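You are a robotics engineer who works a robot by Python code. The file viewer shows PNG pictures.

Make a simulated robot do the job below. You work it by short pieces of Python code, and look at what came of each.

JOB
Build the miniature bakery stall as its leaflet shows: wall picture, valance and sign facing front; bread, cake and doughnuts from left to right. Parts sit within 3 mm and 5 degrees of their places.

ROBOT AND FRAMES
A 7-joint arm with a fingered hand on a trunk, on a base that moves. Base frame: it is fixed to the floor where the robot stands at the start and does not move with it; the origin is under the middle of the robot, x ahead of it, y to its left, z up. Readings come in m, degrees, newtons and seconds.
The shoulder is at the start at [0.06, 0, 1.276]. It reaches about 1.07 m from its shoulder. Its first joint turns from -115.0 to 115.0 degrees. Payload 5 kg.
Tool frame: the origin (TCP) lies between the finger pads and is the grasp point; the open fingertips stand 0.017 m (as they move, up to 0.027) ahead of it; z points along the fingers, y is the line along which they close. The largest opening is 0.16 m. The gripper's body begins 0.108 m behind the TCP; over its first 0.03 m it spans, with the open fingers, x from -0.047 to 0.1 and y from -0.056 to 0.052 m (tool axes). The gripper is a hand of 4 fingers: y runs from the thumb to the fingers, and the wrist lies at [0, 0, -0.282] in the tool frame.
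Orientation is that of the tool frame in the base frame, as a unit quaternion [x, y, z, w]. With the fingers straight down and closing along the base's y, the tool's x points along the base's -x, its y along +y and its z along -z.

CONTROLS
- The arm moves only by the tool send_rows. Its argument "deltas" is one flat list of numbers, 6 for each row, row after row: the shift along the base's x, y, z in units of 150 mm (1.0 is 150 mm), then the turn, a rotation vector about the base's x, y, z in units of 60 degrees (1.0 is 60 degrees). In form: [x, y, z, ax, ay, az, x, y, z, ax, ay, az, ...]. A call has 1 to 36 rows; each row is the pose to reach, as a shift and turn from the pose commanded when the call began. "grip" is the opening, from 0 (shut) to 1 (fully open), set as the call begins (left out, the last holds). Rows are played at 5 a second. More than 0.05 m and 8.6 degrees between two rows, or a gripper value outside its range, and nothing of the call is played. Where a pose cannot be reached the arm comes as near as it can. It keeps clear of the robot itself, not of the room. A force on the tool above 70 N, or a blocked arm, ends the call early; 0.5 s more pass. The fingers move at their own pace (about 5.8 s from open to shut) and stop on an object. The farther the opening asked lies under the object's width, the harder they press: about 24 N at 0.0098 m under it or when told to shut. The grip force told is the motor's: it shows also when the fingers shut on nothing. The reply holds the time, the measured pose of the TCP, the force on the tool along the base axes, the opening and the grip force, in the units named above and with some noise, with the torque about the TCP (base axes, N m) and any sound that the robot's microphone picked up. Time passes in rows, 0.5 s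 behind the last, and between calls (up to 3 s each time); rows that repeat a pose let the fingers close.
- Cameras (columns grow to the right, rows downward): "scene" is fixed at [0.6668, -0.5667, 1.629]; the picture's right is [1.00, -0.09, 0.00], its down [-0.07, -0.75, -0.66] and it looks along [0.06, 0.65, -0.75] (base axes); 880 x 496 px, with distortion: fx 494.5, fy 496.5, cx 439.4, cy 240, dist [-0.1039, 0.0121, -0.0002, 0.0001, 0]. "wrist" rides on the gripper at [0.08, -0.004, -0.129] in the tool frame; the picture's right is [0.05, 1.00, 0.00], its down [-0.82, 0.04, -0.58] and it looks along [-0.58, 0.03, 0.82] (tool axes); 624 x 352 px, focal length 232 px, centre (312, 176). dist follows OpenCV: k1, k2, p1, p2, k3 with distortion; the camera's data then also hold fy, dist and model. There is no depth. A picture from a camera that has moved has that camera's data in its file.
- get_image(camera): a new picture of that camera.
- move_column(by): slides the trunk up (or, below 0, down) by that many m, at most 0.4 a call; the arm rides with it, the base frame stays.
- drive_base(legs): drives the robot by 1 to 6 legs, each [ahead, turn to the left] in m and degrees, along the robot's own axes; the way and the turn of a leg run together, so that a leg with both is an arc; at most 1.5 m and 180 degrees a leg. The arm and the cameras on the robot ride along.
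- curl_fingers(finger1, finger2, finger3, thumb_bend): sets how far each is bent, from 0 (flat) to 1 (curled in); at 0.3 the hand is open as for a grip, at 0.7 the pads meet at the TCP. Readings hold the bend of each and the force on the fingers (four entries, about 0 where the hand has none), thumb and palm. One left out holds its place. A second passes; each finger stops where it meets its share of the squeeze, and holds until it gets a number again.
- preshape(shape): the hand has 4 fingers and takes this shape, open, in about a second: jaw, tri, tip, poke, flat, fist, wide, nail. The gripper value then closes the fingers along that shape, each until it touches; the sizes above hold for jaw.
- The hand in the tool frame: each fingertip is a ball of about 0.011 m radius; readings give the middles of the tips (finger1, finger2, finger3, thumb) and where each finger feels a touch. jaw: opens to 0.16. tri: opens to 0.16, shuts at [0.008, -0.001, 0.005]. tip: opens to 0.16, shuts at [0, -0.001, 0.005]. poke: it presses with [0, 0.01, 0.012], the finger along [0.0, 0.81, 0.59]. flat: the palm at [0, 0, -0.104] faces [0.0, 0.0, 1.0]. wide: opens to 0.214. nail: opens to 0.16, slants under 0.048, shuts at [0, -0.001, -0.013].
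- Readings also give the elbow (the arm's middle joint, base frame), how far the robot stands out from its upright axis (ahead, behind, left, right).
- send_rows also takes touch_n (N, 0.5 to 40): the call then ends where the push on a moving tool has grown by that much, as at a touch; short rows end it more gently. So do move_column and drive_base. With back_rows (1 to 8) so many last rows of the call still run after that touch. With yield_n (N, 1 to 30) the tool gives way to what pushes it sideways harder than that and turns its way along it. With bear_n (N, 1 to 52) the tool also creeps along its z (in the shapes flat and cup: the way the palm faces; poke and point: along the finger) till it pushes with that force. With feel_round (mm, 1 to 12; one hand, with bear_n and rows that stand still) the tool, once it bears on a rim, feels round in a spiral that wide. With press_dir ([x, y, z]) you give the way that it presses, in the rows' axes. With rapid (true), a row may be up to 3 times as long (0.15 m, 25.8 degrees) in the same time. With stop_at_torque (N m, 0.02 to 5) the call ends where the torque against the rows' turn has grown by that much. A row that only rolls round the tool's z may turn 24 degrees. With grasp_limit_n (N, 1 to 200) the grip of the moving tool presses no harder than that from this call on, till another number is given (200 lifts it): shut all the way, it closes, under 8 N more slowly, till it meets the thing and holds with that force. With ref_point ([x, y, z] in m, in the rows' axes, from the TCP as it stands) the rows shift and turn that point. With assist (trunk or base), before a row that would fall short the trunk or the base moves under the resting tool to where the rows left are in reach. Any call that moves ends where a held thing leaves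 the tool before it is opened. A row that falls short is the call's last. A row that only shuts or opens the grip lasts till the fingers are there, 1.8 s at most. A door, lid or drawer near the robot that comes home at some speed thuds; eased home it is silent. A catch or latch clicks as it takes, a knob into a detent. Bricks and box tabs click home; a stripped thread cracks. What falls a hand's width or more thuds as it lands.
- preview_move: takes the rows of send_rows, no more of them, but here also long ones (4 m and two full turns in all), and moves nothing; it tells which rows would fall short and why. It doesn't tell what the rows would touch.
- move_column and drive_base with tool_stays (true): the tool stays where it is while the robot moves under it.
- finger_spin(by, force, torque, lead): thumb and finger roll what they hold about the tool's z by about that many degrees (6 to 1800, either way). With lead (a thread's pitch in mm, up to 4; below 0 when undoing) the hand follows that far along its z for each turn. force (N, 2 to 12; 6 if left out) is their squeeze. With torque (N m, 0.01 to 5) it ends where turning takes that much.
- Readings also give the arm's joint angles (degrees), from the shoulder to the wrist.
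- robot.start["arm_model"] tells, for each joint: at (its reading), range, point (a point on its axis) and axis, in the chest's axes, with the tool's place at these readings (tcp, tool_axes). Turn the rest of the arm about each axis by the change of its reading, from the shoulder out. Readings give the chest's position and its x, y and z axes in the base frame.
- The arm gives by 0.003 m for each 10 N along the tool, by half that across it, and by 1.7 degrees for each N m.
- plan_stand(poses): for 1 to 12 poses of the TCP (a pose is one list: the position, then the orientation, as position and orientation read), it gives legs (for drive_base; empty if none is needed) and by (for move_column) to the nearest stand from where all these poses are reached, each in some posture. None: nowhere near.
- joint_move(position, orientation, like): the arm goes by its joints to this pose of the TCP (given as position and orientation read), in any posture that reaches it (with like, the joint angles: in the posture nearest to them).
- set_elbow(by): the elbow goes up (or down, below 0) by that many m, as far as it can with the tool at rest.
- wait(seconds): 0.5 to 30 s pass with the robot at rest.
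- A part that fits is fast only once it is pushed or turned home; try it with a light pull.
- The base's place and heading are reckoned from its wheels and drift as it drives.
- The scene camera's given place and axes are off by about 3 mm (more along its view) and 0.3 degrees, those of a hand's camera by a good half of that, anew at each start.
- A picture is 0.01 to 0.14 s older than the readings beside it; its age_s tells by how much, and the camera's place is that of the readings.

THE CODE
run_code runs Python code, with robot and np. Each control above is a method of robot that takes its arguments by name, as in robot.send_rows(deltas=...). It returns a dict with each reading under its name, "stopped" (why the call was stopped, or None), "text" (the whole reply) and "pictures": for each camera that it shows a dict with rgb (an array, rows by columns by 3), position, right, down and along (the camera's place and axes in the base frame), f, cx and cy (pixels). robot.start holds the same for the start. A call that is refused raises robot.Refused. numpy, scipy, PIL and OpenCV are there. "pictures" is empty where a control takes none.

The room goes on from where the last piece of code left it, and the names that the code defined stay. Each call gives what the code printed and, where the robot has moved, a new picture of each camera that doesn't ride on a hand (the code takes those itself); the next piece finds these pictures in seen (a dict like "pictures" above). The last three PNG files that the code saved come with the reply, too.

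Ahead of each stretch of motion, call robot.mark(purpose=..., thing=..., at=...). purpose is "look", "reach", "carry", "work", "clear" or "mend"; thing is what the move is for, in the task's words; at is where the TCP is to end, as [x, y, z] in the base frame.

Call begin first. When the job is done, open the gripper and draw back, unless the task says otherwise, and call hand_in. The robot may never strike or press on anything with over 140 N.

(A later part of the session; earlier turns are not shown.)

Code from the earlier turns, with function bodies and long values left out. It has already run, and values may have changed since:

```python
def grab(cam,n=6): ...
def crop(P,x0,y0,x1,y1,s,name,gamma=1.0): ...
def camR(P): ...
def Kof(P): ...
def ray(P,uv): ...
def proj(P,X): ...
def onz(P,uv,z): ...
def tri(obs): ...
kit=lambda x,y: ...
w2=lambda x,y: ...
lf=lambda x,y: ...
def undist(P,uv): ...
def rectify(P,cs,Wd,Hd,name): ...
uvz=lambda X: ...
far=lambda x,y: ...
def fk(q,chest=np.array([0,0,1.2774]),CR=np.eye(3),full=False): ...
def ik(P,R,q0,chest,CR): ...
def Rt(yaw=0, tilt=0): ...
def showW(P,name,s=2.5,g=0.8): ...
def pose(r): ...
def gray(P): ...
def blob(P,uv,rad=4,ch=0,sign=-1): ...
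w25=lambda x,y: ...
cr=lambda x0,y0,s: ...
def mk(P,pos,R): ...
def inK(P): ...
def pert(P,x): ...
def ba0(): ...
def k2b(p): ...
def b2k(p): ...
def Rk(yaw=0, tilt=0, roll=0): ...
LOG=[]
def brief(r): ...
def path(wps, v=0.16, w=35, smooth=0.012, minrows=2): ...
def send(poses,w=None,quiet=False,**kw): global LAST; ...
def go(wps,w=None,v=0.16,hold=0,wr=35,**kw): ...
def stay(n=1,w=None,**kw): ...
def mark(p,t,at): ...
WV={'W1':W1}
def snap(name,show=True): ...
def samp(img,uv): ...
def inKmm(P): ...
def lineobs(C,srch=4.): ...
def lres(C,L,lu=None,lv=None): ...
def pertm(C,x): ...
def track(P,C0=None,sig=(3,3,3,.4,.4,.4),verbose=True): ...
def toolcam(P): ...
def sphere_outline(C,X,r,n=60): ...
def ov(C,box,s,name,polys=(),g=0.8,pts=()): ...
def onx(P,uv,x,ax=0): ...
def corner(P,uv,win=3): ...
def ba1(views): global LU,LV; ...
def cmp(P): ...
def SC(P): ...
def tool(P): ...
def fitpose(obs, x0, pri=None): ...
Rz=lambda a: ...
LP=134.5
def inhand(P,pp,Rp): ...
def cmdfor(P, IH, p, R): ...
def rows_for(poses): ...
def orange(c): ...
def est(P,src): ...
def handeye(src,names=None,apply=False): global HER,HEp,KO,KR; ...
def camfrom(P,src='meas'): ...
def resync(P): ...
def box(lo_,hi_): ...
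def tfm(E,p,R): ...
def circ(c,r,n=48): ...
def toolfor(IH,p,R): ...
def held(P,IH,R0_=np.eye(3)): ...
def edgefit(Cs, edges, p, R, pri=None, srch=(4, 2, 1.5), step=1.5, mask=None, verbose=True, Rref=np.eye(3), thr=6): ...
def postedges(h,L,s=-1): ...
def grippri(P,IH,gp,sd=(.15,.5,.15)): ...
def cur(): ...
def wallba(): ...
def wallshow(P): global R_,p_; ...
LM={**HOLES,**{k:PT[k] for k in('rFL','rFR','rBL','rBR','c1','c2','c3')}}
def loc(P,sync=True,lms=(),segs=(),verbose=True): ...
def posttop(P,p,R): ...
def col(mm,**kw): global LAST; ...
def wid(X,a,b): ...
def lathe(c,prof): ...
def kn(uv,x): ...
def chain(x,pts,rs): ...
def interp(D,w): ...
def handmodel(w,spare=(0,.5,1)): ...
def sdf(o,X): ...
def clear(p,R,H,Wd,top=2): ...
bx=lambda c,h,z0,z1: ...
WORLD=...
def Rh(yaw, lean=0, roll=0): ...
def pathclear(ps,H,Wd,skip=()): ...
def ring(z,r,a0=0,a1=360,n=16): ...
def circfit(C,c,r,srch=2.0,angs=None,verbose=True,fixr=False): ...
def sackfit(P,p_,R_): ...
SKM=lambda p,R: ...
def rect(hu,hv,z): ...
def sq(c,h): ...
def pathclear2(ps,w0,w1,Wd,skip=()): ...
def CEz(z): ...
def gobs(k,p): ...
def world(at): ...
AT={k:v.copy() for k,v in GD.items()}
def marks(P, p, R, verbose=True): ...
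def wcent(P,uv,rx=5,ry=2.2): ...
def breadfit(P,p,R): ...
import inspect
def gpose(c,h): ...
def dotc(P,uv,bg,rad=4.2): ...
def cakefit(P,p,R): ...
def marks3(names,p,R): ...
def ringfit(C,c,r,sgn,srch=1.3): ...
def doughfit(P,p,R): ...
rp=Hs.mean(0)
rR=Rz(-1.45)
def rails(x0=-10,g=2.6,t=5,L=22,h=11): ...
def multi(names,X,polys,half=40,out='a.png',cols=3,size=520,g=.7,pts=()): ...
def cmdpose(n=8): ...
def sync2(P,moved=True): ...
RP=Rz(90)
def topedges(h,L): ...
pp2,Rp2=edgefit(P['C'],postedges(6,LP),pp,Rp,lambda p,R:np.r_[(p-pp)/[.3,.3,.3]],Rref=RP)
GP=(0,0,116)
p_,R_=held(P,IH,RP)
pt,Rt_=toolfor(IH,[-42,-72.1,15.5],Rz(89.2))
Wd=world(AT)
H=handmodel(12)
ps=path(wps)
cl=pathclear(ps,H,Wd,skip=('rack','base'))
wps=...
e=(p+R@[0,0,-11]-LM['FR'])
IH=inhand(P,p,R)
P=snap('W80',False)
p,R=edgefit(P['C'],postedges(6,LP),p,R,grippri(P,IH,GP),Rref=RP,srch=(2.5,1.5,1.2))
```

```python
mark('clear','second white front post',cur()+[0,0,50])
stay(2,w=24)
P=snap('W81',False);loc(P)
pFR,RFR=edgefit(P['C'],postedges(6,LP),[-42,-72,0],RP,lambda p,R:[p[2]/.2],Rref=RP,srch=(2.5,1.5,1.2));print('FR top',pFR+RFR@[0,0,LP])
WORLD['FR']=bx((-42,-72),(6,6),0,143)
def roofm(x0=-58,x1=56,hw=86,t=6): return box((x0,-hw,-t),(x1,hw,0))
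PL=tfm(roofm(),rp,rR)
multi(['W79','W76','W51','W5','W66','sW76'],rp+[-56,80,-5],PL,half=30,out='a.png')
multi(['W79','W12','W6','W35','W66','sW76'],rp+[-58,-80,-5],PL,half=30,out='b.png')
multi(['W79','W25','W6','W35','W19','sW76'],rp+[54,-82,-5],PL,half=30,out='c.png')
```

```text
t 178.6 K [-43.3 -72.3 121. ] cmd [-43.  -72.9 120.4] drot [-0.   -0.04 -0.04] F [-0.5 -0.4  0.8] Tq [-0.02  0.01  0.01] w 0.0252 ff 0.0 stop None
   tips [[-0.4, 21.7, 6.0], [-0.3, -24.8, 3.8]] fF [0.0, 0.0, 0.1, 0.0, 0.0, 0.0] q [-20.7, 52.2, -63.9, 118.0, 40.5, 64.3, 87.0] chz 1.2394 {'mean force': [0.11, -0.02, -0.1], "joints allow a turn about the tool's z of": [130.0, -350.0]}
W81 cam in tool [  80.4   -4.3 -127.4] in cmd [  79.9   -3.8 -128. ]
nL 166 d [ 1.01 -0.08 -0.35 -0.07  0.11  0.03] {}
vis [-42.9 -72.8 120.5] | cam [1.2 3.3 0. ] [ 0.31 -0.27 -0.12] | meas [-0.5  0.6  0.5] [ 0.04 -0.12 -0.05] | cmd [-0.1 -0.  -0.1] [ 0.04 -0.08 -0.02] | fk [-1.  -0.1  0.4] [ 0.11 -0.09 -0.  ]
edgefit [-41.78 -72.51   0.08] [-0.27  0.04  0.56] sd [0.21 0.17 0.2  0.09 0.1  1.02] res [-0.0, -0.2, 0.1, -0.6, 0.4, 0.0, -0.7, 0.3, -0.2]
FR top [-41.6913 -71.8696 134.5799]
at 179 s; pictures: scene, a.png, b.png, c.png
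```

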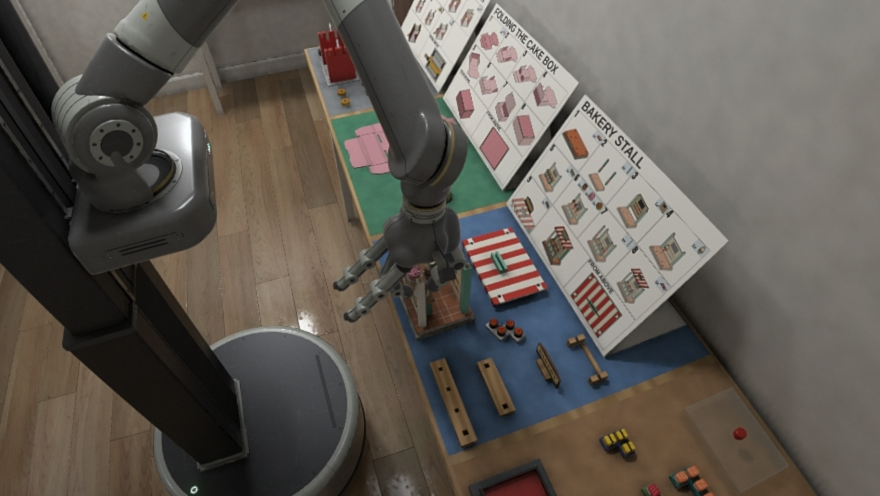

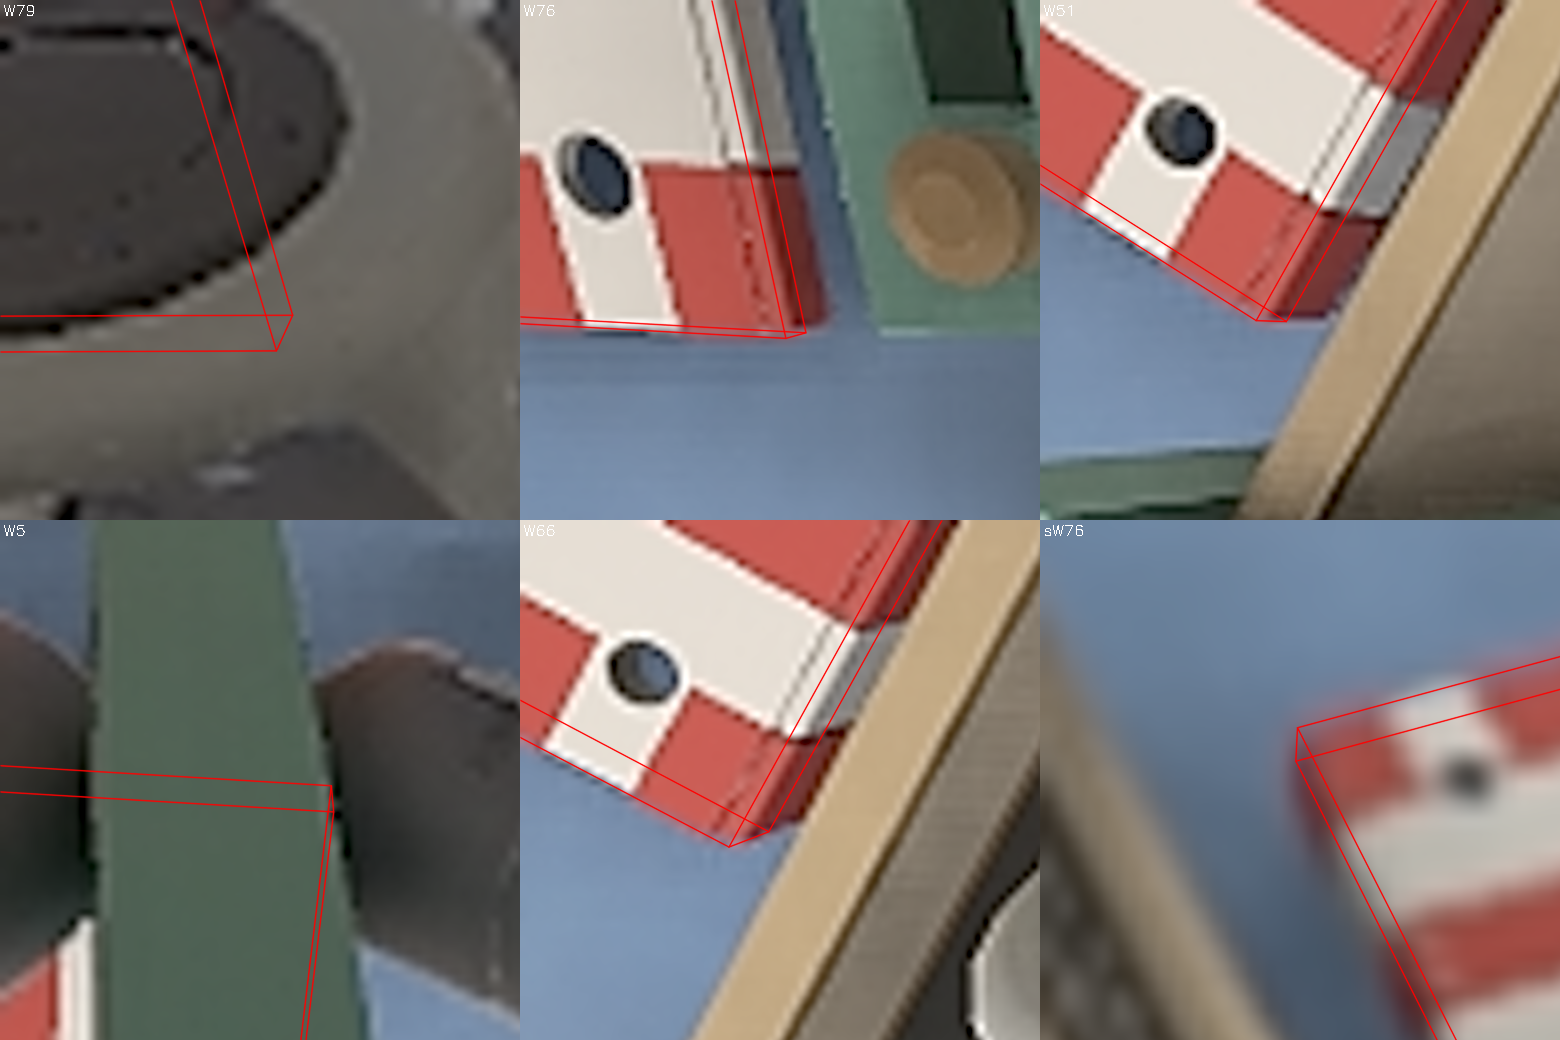

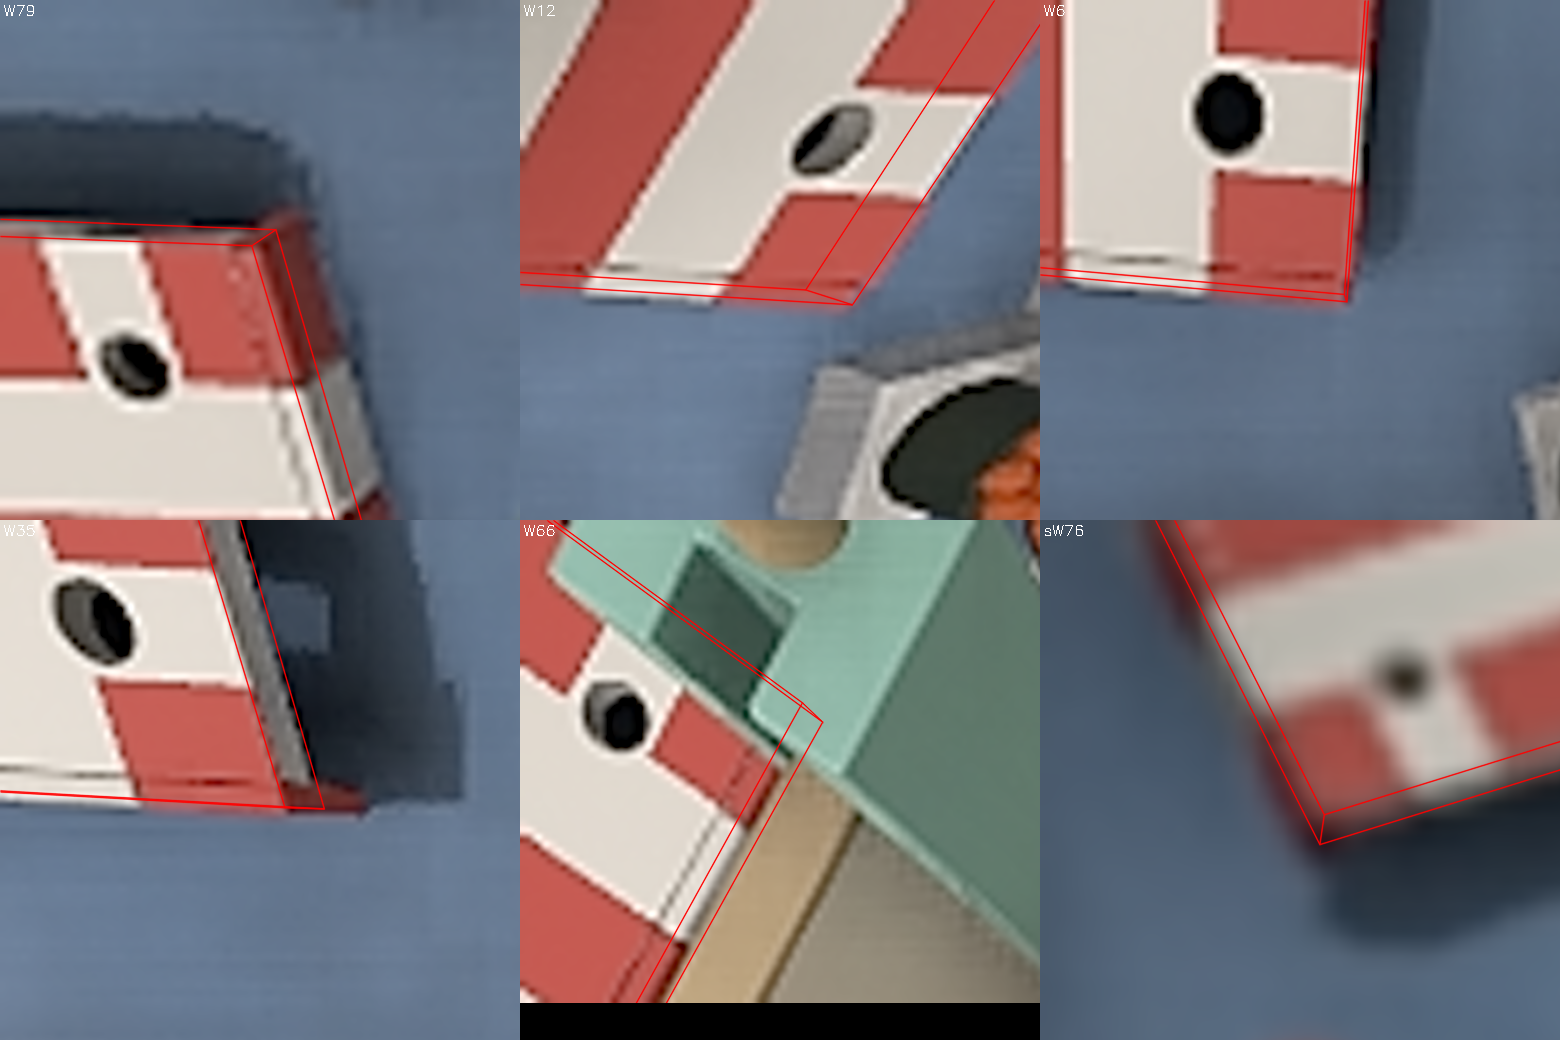

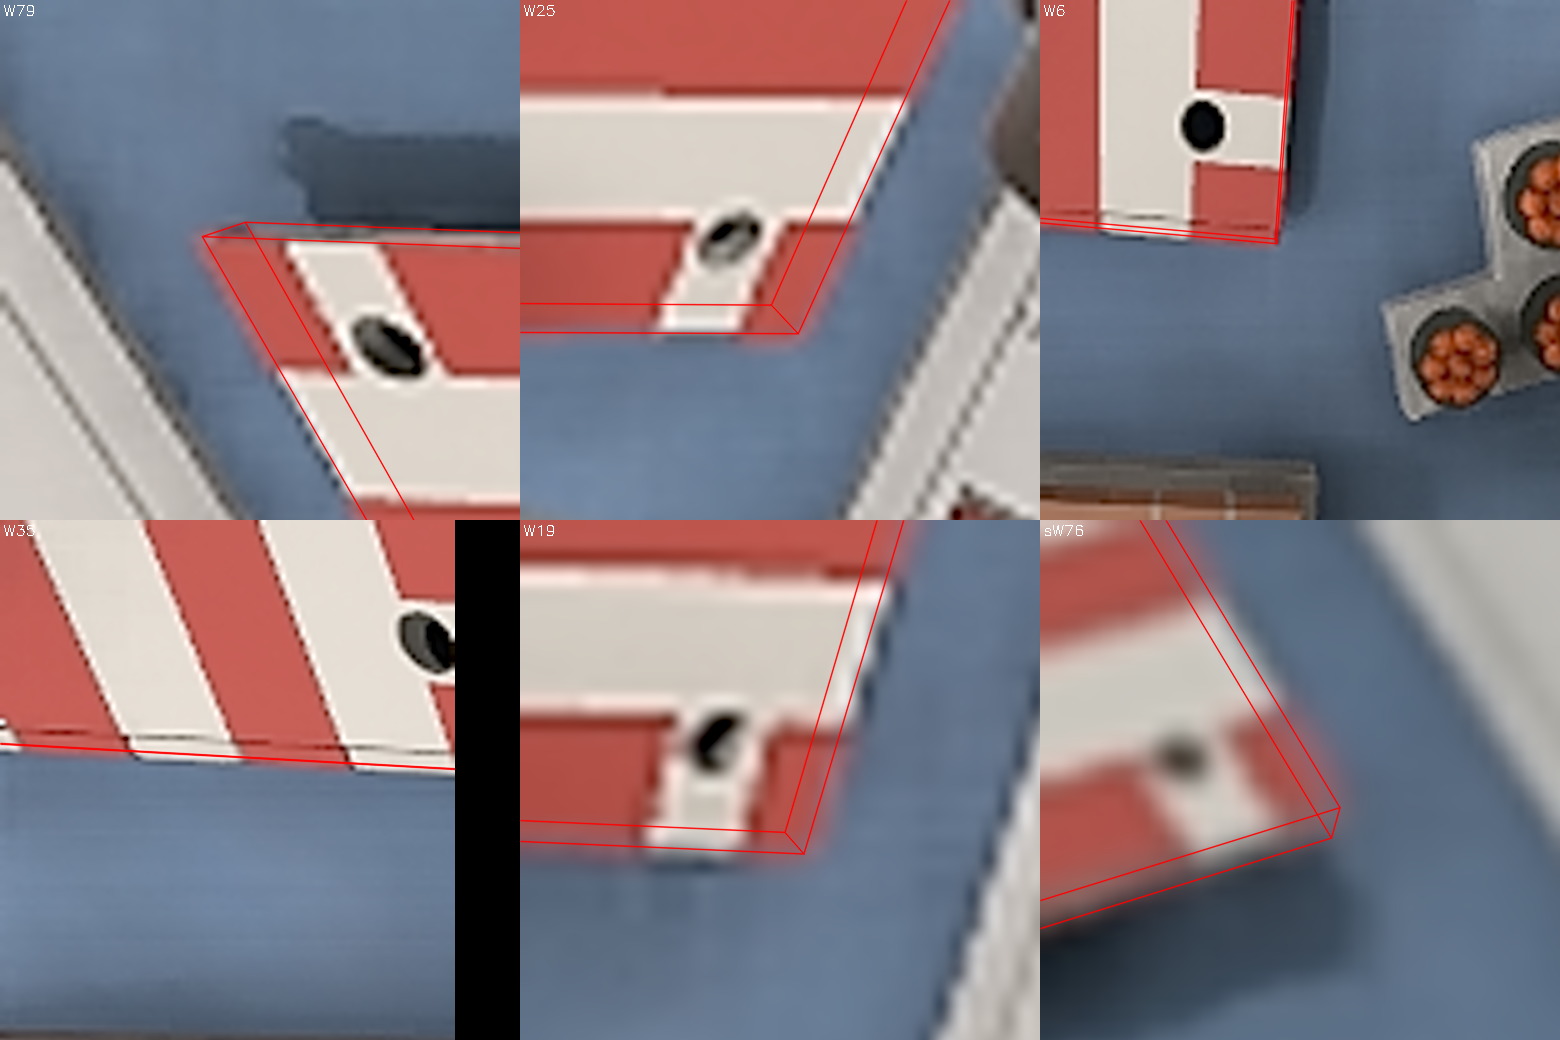

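```python
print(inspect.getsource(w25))
fS=cr(440,200,5)
A,r_=tri([(WV['W79']['C'],w25(323,597)),(WV['W76']['C'],w25(195,305)),(WV['W2']['C'],w25(815,491)),(SC(WV['W66']),fS(330,12))]);print(A,r_)
B,r_=tri([(WV['W2']['C'],w25(190,472)),(SC(WV['W66']),fS(823,787))]);print(B,r_)
# a point higher up on the sheet: the figure 9
C9,r_=tri([(WV['W79']['C'],w25(158,686)),(WV['W2']['C'],w25(790,620))]);print(C9,r_)
for nm in('TH','FI','SP'):print(nm,globals()[nm])
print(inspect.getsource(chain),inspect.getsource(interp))
for L_ in LOG[:6]: print(L_[2]['shape'],L_[2]['gripper_width'],L_[2]['fingertips'])
print(robot.start['fingertips'],robot.start['gripper_width'])
print(sorted({(round(L_[2]['gripper_width']*1000),round(L_[2]['fingertips'][1][2]*1000),round(L_[2]['fingertips'][3][2]*1000)) for L_ in LOG}))
showW(WV['W1'],'a.png')
```

```text
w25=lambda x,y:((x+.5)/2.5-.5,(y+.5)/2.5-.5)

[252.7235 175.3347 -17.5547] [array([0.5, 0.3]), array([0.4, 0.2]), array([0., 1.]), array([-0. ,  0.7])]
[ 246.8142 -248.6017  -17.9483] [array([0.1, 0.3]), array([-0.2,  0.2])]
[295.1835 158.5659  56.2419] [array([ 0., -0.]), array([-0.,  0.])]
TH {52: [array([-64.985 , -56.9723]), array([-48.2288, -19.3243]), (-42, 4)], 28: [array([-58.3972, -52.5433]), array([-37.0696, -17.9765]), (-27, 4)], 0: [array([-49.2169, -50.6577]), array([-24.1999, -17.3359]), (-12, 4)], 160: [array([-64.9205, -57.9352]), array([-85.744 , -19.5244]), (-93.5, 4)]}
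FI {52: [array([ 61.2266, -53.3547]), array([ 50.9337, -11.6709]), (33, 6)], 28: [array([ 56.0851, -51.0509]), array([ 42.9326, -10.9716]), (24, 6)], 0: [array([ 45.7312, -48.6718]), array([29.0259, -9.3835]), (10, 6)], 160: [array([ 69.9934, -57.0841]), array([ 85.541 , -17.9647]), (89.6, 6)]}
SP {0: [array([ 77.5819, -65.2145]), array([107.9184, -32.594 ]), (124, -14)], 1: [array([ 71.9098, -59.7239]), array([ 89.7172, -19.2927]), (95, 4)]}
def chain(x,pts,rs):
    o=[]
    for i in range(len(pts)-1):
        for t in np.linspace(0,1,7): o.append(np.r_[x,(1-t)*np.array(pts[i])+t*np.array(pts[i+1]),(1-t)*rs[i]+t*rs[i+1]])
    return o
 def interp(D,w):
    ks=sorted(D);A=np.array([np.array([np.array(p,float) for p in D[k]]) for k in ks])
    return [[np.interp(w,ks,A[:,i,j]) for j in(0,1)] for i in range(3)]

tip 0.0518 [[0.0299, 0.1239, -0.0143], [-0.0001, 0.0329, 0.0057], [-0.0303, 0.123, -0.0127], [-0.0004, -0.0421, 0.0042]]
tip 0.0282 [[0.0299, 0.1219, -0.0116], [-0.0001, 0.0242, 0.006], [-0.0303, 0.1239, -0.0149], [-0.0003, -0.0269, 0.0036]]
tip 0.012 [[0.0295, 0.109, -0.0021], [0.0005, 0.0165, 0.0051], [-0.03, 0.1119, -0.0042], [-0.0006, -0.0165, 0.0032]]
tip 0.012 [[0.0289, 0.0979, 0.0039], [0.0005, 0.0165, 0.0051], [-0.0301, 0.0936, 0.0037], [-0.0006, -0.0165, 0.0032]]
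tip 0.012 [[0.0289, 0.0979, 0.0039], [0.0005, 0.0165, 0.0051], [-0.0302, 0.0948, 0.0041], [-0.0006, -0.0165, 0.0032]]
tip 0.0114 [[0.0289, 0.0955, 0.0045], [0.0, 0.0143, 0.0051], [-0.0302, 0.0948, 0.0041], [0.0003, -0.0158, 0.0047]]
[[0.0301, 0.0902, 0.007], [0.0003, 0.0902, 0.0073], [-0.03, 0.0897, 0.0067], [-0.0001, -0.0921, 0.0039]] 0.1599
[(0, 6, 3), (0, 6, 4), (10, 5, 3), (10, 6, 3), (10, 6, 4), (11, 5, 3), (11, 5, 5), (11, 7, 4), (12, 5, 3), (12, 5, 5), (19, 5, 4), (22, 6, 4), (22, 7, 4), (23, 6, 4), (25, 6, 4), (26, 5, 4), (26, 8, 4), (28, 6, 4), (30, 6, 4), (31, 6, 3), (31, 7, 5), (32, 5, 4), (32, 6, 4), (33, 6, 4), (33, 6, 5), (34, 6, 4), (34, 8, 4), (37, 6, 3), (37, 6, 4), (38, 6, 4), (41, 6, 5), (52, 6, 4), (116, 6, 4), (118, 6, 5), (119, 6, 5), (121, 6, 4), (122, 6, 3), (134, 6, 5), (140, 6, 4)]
at 179 s; pictures: a.png
```

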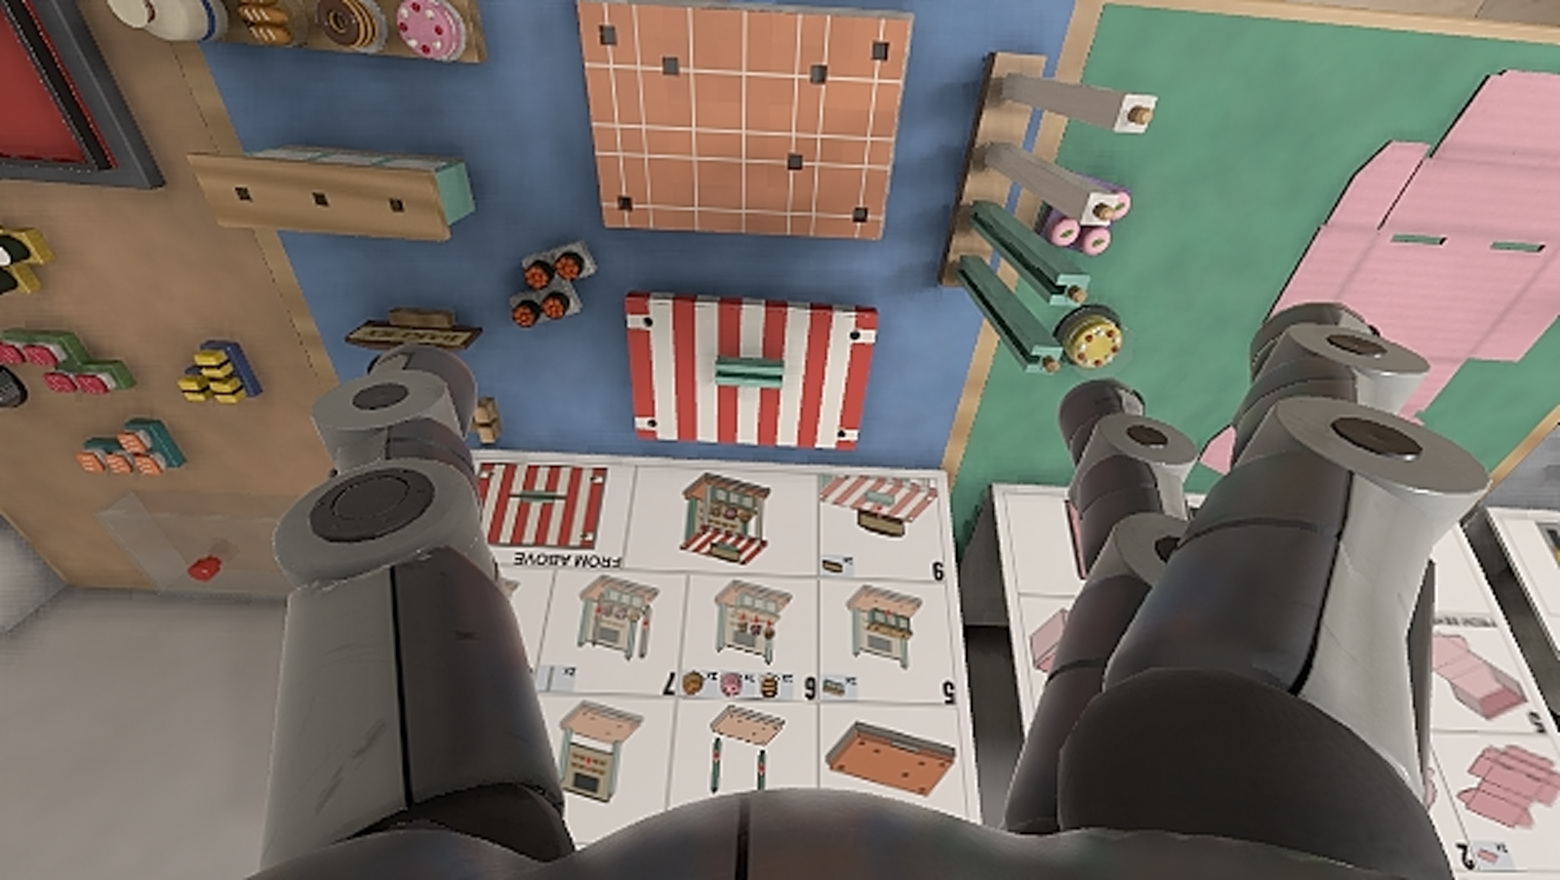

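```python
_sdf0=globals().get('_sdf0',sdf)
def sdf(o,X):
    if o[0]=='p': return (X-np.array(o[1]))@np.array(o[2])
    return _sdf0(o,X)
WORLD['leaflet']=('p',(250.3,6,-17.7),tuple(Rz(-.8)@np.array([-np.cos(np.pi/6),0,.5])))
WORLD['roof']=('b',(105.3,-80,-15),(219.8,92,-2.2))
Wd=world(AT);sync2(P,False)
R3=Rh(-271.45,0,.8);g3=rp+rR@[-.75,0,-3.2]-R3@[0,-1.0,5]
print(g3,clear(g3,R3,handmodel(124,None),Wd,6))
c0=cur();apex=np.array([128,-8,170.])
wps=[(c0+[0,0,42],None,.13),((0,-58,180),R3),(apex,None)]
ps=path(wps);print(len(ps),pathclear(ps,handmodel(25),Wd))
wps2=[(g3+[-3,0,90],None),(g3+[0,0,25],None)]
ps2=path(wps+wps2+[(g3,None,.05)]);print(len(ps2),robot.preview_move(deltas=rows_for(ps2))['text'])
print(robot.start['arm_model'])
```

```text
ctl-vis [-0.19 -0.1  -0.6 ]
[161.5935   5.8512  -0.334 ] [(3.2, 'f3', 'roof'), (3.6, 'thumb', 'table'), (4.0, 'f2', 'roof'), (4.7, 'thumb', 'roof'), (4.8, 'f1', 'roof'), (4.9, 'thumb', 'leaflet')]
10 [(2.1, 'f2', 'FR', 2), (6.1, 'thumb', 'FR', 0), (13.5, 'thumb', 'BR', 0), (19.4, 'f1', 'FR', 6)]
17 every row is in reach
fingertips at the last pose, as now bent (base frame): [[0.745, -0.013, 0.855], [0.835, 0.04, 0.836], [0.728, 0.045, 0.858], [0.88, 0.051, 0.837]]
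{'at': [5.56, 22.63, -12.87, 113.14, -6.86, 52.4, -126.24], 'range': [[-112.0, 112.0], [-18.0, 155.0], [-147.0, 147.0], [2.0, 147.0], [-164.0, 164.0], [-164.0, 164.0], [-172.0, 172.0]], 'point': [[0.0599, 0.0, -0.0999], [0.0599, 0.0, 0.0001], [0.1044, -0.0044, 0.1072], [0.2426, -0.0267, 0.3423], [0.3523, -0.0667, 0.281], [0.5269, -0.1388, 0.0919], [0.5269, -0.1388, 0.0219]], 'axis': [[0.0001, 0.0, -1.0], [0.0969, 0.9953, 0.0], [0.3829, -0.0373, 0.923], [0.2991, 0.9504, -0.0857], [0.6532, -0.2694, -0.7076], [0.5119, 0.6984, -0.5002], [0.0001, -0.0001, -1.0]], 'slides': [False, False, False, False, False, False, False], 'tcp': [0.527, -0.1388, -0.1898], 'tool_axes': [[-1.0, 0.0, -0.0001], [0.0, 1.0, -0.0001], [0.0001, -0.0001, -1.0]]}
at 179 s; pictures: scene
```

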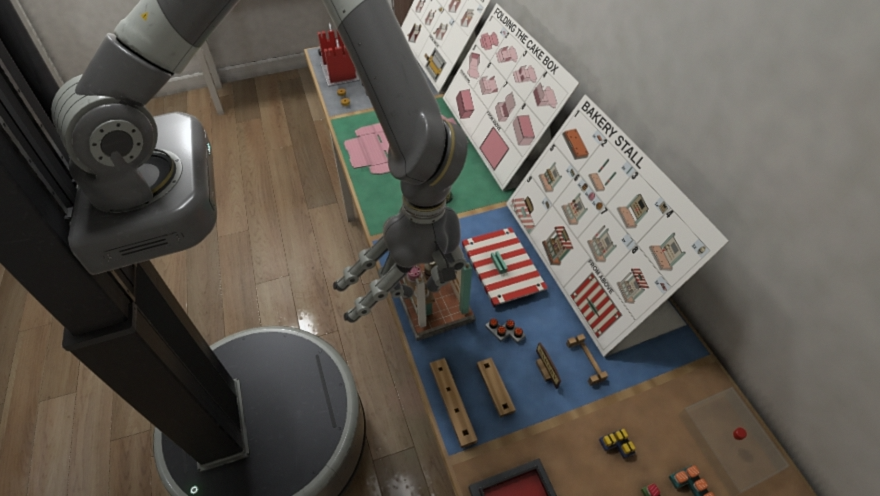

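```python
apex=np.array([159,5,150.])
wps=[(c0+[0,0,50],None,.13),((0,-58,182),R3),((110,-8,175),None),(apex,None)]
ps=path(wps);cl=pathclear(ps,handmodel(25),Wd);print(cl);assert cl[0][0]>4
mark('reach','awning',g3)
go(wps)
LAST=robot.preshape(shape='jaw');brief(LAST);print(LAST['fingertips'])
P=snap('W82');loc(P,lms=['rFL','rFR','rBL','rBR'])
```

```text
[(4.9, 'f2', 'FR', 2), (6.1, 'thumb', 'FR', 0), (13.7, 'thumb', 'BR', 0), (19.9, 'f3', 'BL', 10)]
t 181.3 K [159.9   4.4 152. ] cmd [159.   5. 150.] drot [-0.03  0.44 -0.26] F [ 0.3 -0.4 -0.5] Tq [-0.01 -0.02 -0.  ] w 0.0256 ff 0.2 stop None
   tips [[-0.4, 21.7, 6.0], [-0.3, -24.8, 3.8]] fF [0.0, 0.1, 0.0, 0.0, 0.0, 0.0] q [-23.9, 61.6, -62.6, 87.7, 34.0, 80.5, 108.7] chz 1.2394 {"joints allow a turn about the tool's z of": [110.0, -340.0]}
t 182.2 K [160.1   4.7 152. ] cmd [159.   5. 150.] drot [-0.01  0.03 -0.35] F [ 1.2 -0.3 -0. ] Tq [-0.03  0.02  0.01] w 0.1599 ff 0.1 stop None
   tips [[0.1, 88.0, 8.6], [0.3, -89.1, 6.0]] fF [0.0, 0.0, 0.0, 0.0, 0.0, 0.0] q [-24.0, 61.5, -62.7, 87.8, 34.2, 80.3, 108.6] chz 1.2394 
[[0.0298, 0.0906, 0.0057], [0.0001, 0.088, 0.0086], [-0.0291, 0.0929, 0.0054], [0.0003, -0.0891, 0.006]]
W82 cam in tool [  81.    -3.3 -127.9] in cmd [  81.4   -3.9 -129.9]
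nL 41 d [-0.4  -0.58 -0.95  0.11  0.03  0.11] {'rFL': [0.0, -0.1], 'rFR': [0.2, 0.2], 'rBL': [0.1, -0.1], 'rBR': [0.4, 0.0]}
vis [159.3   4.3 151.7] | cam [1.2 2.5 0.4] [ 0.15 -0.19 -0.11] | meas [0.8 0.4 0.4] [-0.11 -0.03 -0.18] | cmd [-0.3  0.7 -1.7] [-0.1  -0.06  0.18] | fk [0.5 0.3 1.2] [-0.11 -0.04 -0.05]
at 182 s; pictures: scene, w.png
```

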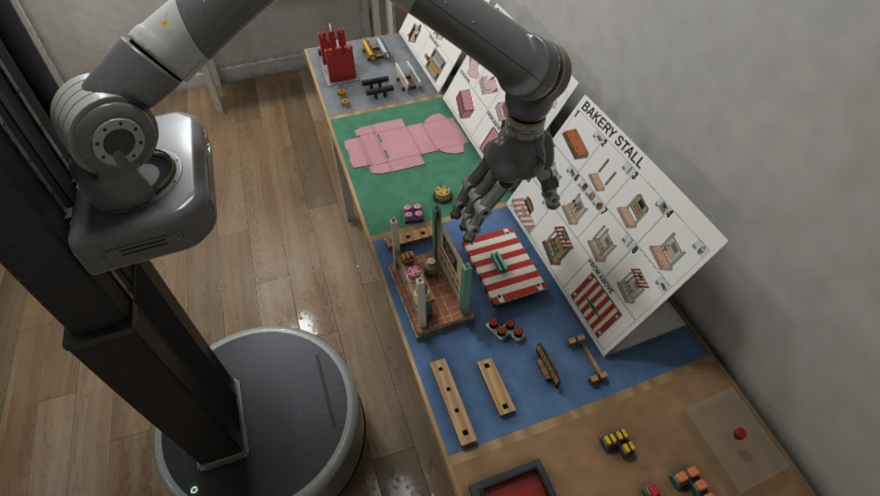

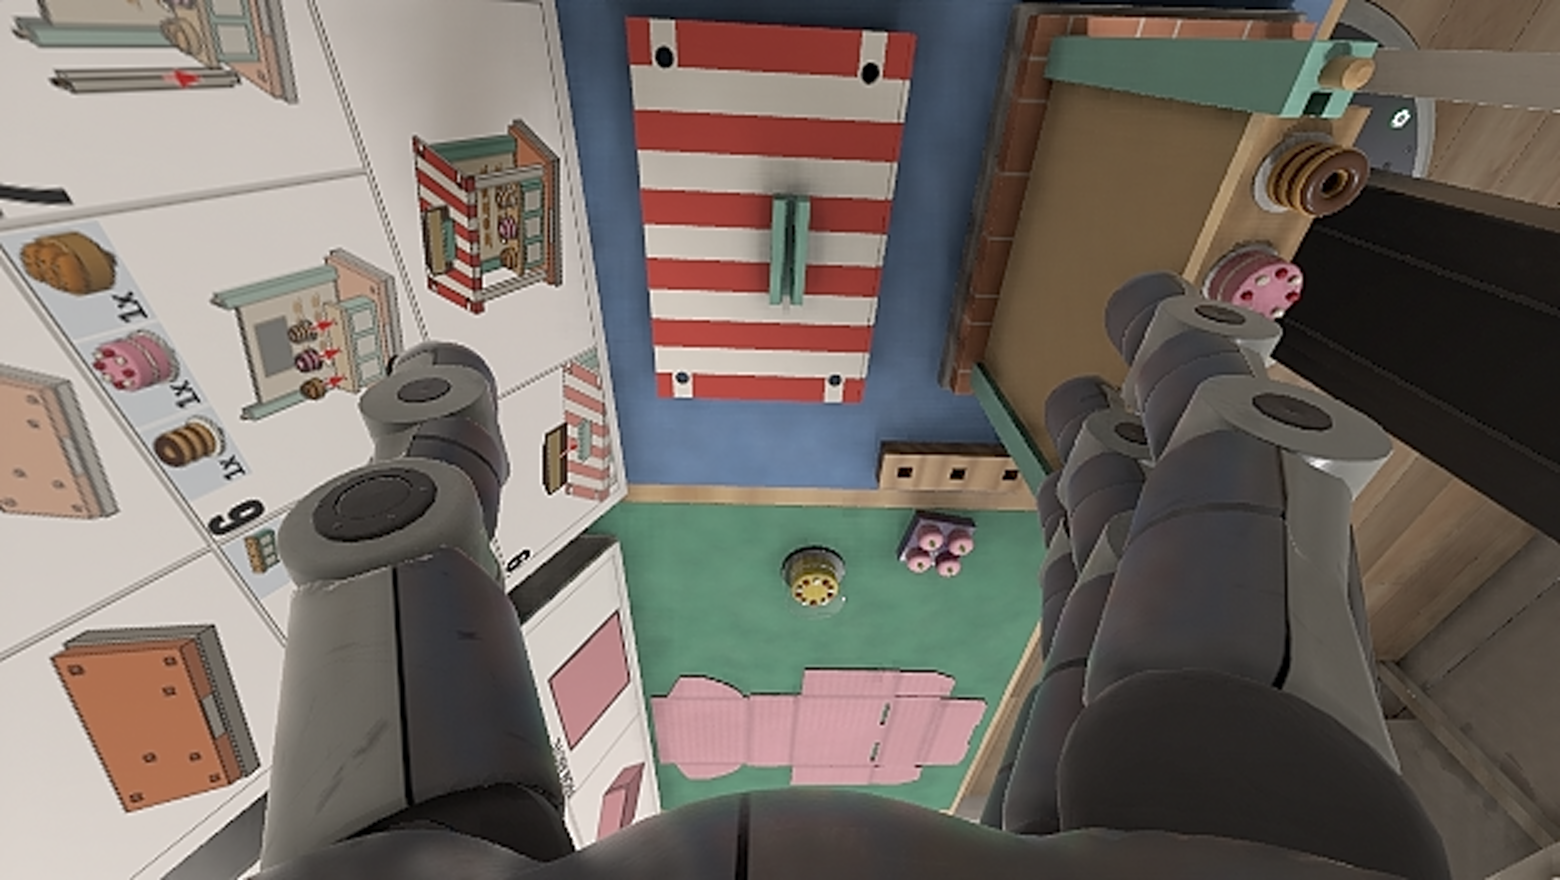

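```python
C=P['C']
cn=[onz(C,w25(*q),-2.2) for q in[(626,16),(916,33),(862,403),(659,397)]];print(((np.array(cn)-rp)@rR).round(1))
print([onz(C,w25(*q),-17.7).round(1) for q in[(556,5),(628,497)]])
sync2(P)
g3=rp+rR@[-.75,-13,-3.2]-R3@[0,-1.0,5]
go([(g3+[-2,0,80],R3,.11),(g3+[0,0,35],None,.08),(g3+[0,0,20],None,.05)],w=124)
print(LAST['fingertips'])
P=snap('W83');loc(P,lms=['rFL','rFR','rBL','rBR'])
pt,Rtl=tool(P);print((((np.array(LAST['fingertips'])*1000)@Rtl.T+pt-rp)@rR).round(1))
```

```text
[[ 56.1 -86.1  -0.1]
 [-58.3 -86.4  -0.1]
 [-59.3  86.4  -0.1]
 [ 55.5  86.8  -0.1]]
[array([248.1, -84.8, -17.7]), array([252.3, 178.6, -17.7])]
ctl-vis [-0.44  1.36 -0.9 ]
t 184.6 K [161.6  -6.5  17.5] cmd [161.3  -7.1  19.7] drot [-0.07  0.12 -0.35] F [0.8 0.4 0.2] Tq [ 0.    0.01 -0.03] w 0.1243 ff 0.0 stop None
   tips [[0.1, 72.1, 6.3], [-0.5, -74.9, 4.6]] fF [0.0, 0.0, 0.0, 0.1, 0.0, 0.0] q [-19.1, 72.9, -55.3, 85.1, 46.4, 69.8, 108.6] chz 1.2394 {"joints allow a turn about the tool's z of": [80.0, -350.0]}
[[0.0299, 0.0734, 0.0066], [0.0001, 0.0721, 0.0063], [-0.0295, 0.0724, 0.0071], [-0.0005, -0.0749, 0.0046]]
W83 cam in tool [  79.8   -3.6 -127.6] in cmd [  79.    -3.8 -125.6]
nL 20 d [ 0.71  0.04 -0.65  0.05 -0.02  0.13] {'rFL': [-0.1, 0.1], 'rFR': [0.1, 0.8], 'rBL': [-0.2, -0.0], 'rBR': [0.2, -0.1]}
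vis [161.7  -6.7  17.3] | cam [ 0.8  3.3 -0.2] [ 0.1  -0.2  -0.11] | meas [-0.   0.2  0.2] [-0.06 -0.03 -0.19] | cmd [-0.4 -0.5  2.3] [ 0.01 -0.15  0.17] | fk [-1.1 -0.5  1. ] [-0.03  0.07 -0.06]
[[-74.9 -42.2  14.1]
 [-73.5 -12.4  14.4]
 [-73.7  17.2  13.6]
 [ 73.5 -12.3  13.7]]
at 185 s; pictures: scene, w.png
```

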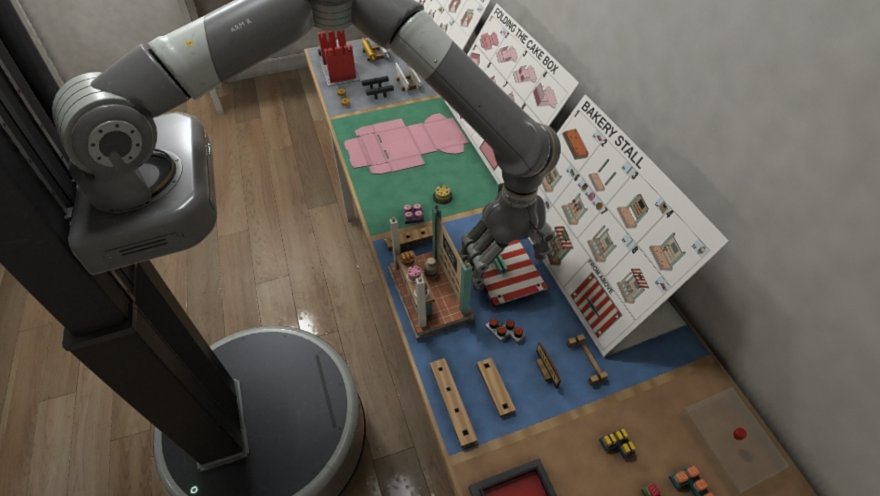

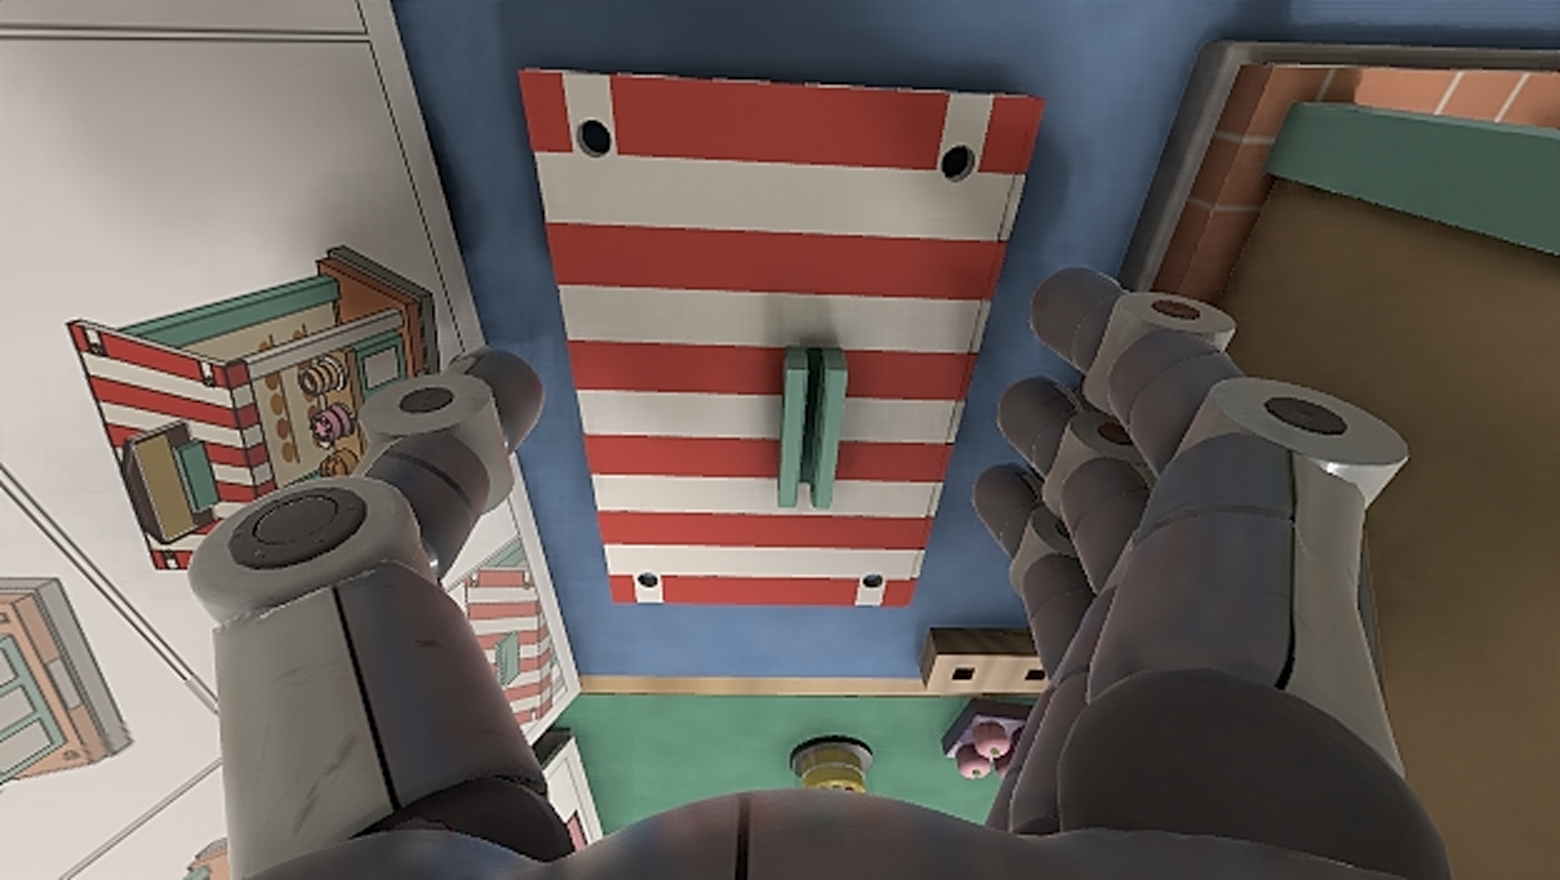

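```python
col(-16.8,touch_n=4)
P=snap('W84');loc(P,lms=['rFL','rFR','rBL','rBR'])
pt,Rtl=tool(P);print((((np.array(LAST['fingertips'])*1000)@Rtl.T+pt-rp)@rR).round(1))
def roofedges(x0=-58.5,x1=56,hw=86.2):
    E=[[(x0+4,-hw,0),(x1,-hw,0)],[(x0+4,hw,0),(x1,hw,0)],[(x1,-hw,0),(x1,-40,0)],[(x0,-hw,0),(x0,-60,0)],[(x1,40,0),(x1,hw,0)]]
    for i in range(1,11):
        y=-hw+2*hw*i/11;E.append([(5,y,0),(33,y,0)])
        if abs(y)>30 or True:E.append([(-33,y,0),(-24,y,0)])
    return E
rp2,rR2=edgefit(P['C'],roofedges(),rp,rR,None,srch=(2,1.5,1))
ov(P['C'],(160,10,470,290),3.5,'a.png',tfm(roofedges(),rp2,rR2))
```

```text
t 186.1 K [162.   -5.5   1.8] cmd [161.7  -6.7   0.5] drot [-0.06 -0.03 -0.19] F [-0.2 -0.3  0.4] Tq [0.02 0.   0.01] w 0.1243 ff 0.1 stop None
   tips [[0.1, 72.1, 6.3], [-0.5, -74.9, 4.6]] fF [0.0, 0.1, 0.0, 0.0, 0.1, 0.1] q [-19.5, 73.3, -56.0, 85.1, 47.0, 70.4, 108.2] chz 1.2225 
W84 cam in tool [  81.1   -3.9 -127.6] in cmd [  79.7   -3.9 -129. ]
nL 15 d [-0.32 -0.28 -0.72 -0.07 -0.04  0.19] {'rFL': [-0.2, 0.0], 'rFR': [0.3, 0.8], 'rBL': [-0.1, -0.2]}
vis [161.8  -6.    1.1] | cam [1.4 2.4 0.4] [ 0.28 -0.16 -0.14] | meas [0.2 0.5 0.8] [ 0.05  0.04 -0.24] | cmd [-0.1 -0.7 -0.5] [ 0.11  0.07 -0.06] | fk [0.8 0.4 0.9] [ 0.1   0.03 -0.14]
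[[-74.7 -41.6  -2.2]
 [-73.4 -11.8  -2. ]
 [-73.6  17.8  -2.8]
 [ 73.7 -11.5  -2.5]]
edgefit [163.41   5.95  -1.9 ] [-0.36 -0.22 -1.34] sd [0.09 0.05 0.09 0.06 0.14 0.06] res [-0.4, 0.2, 0.1, 0.0, -0.1, 0.2, 0.0, -0.1, 0.0, 0.0, 0.1, -0.0, 0.0, -0.0, 0.0, -0.2, -0.0, 0.1, -0.2, 0.0, 0.2, 0.0, -0.0, -0.1]
at 186 s; pictures: scene, w.png, a.png
```

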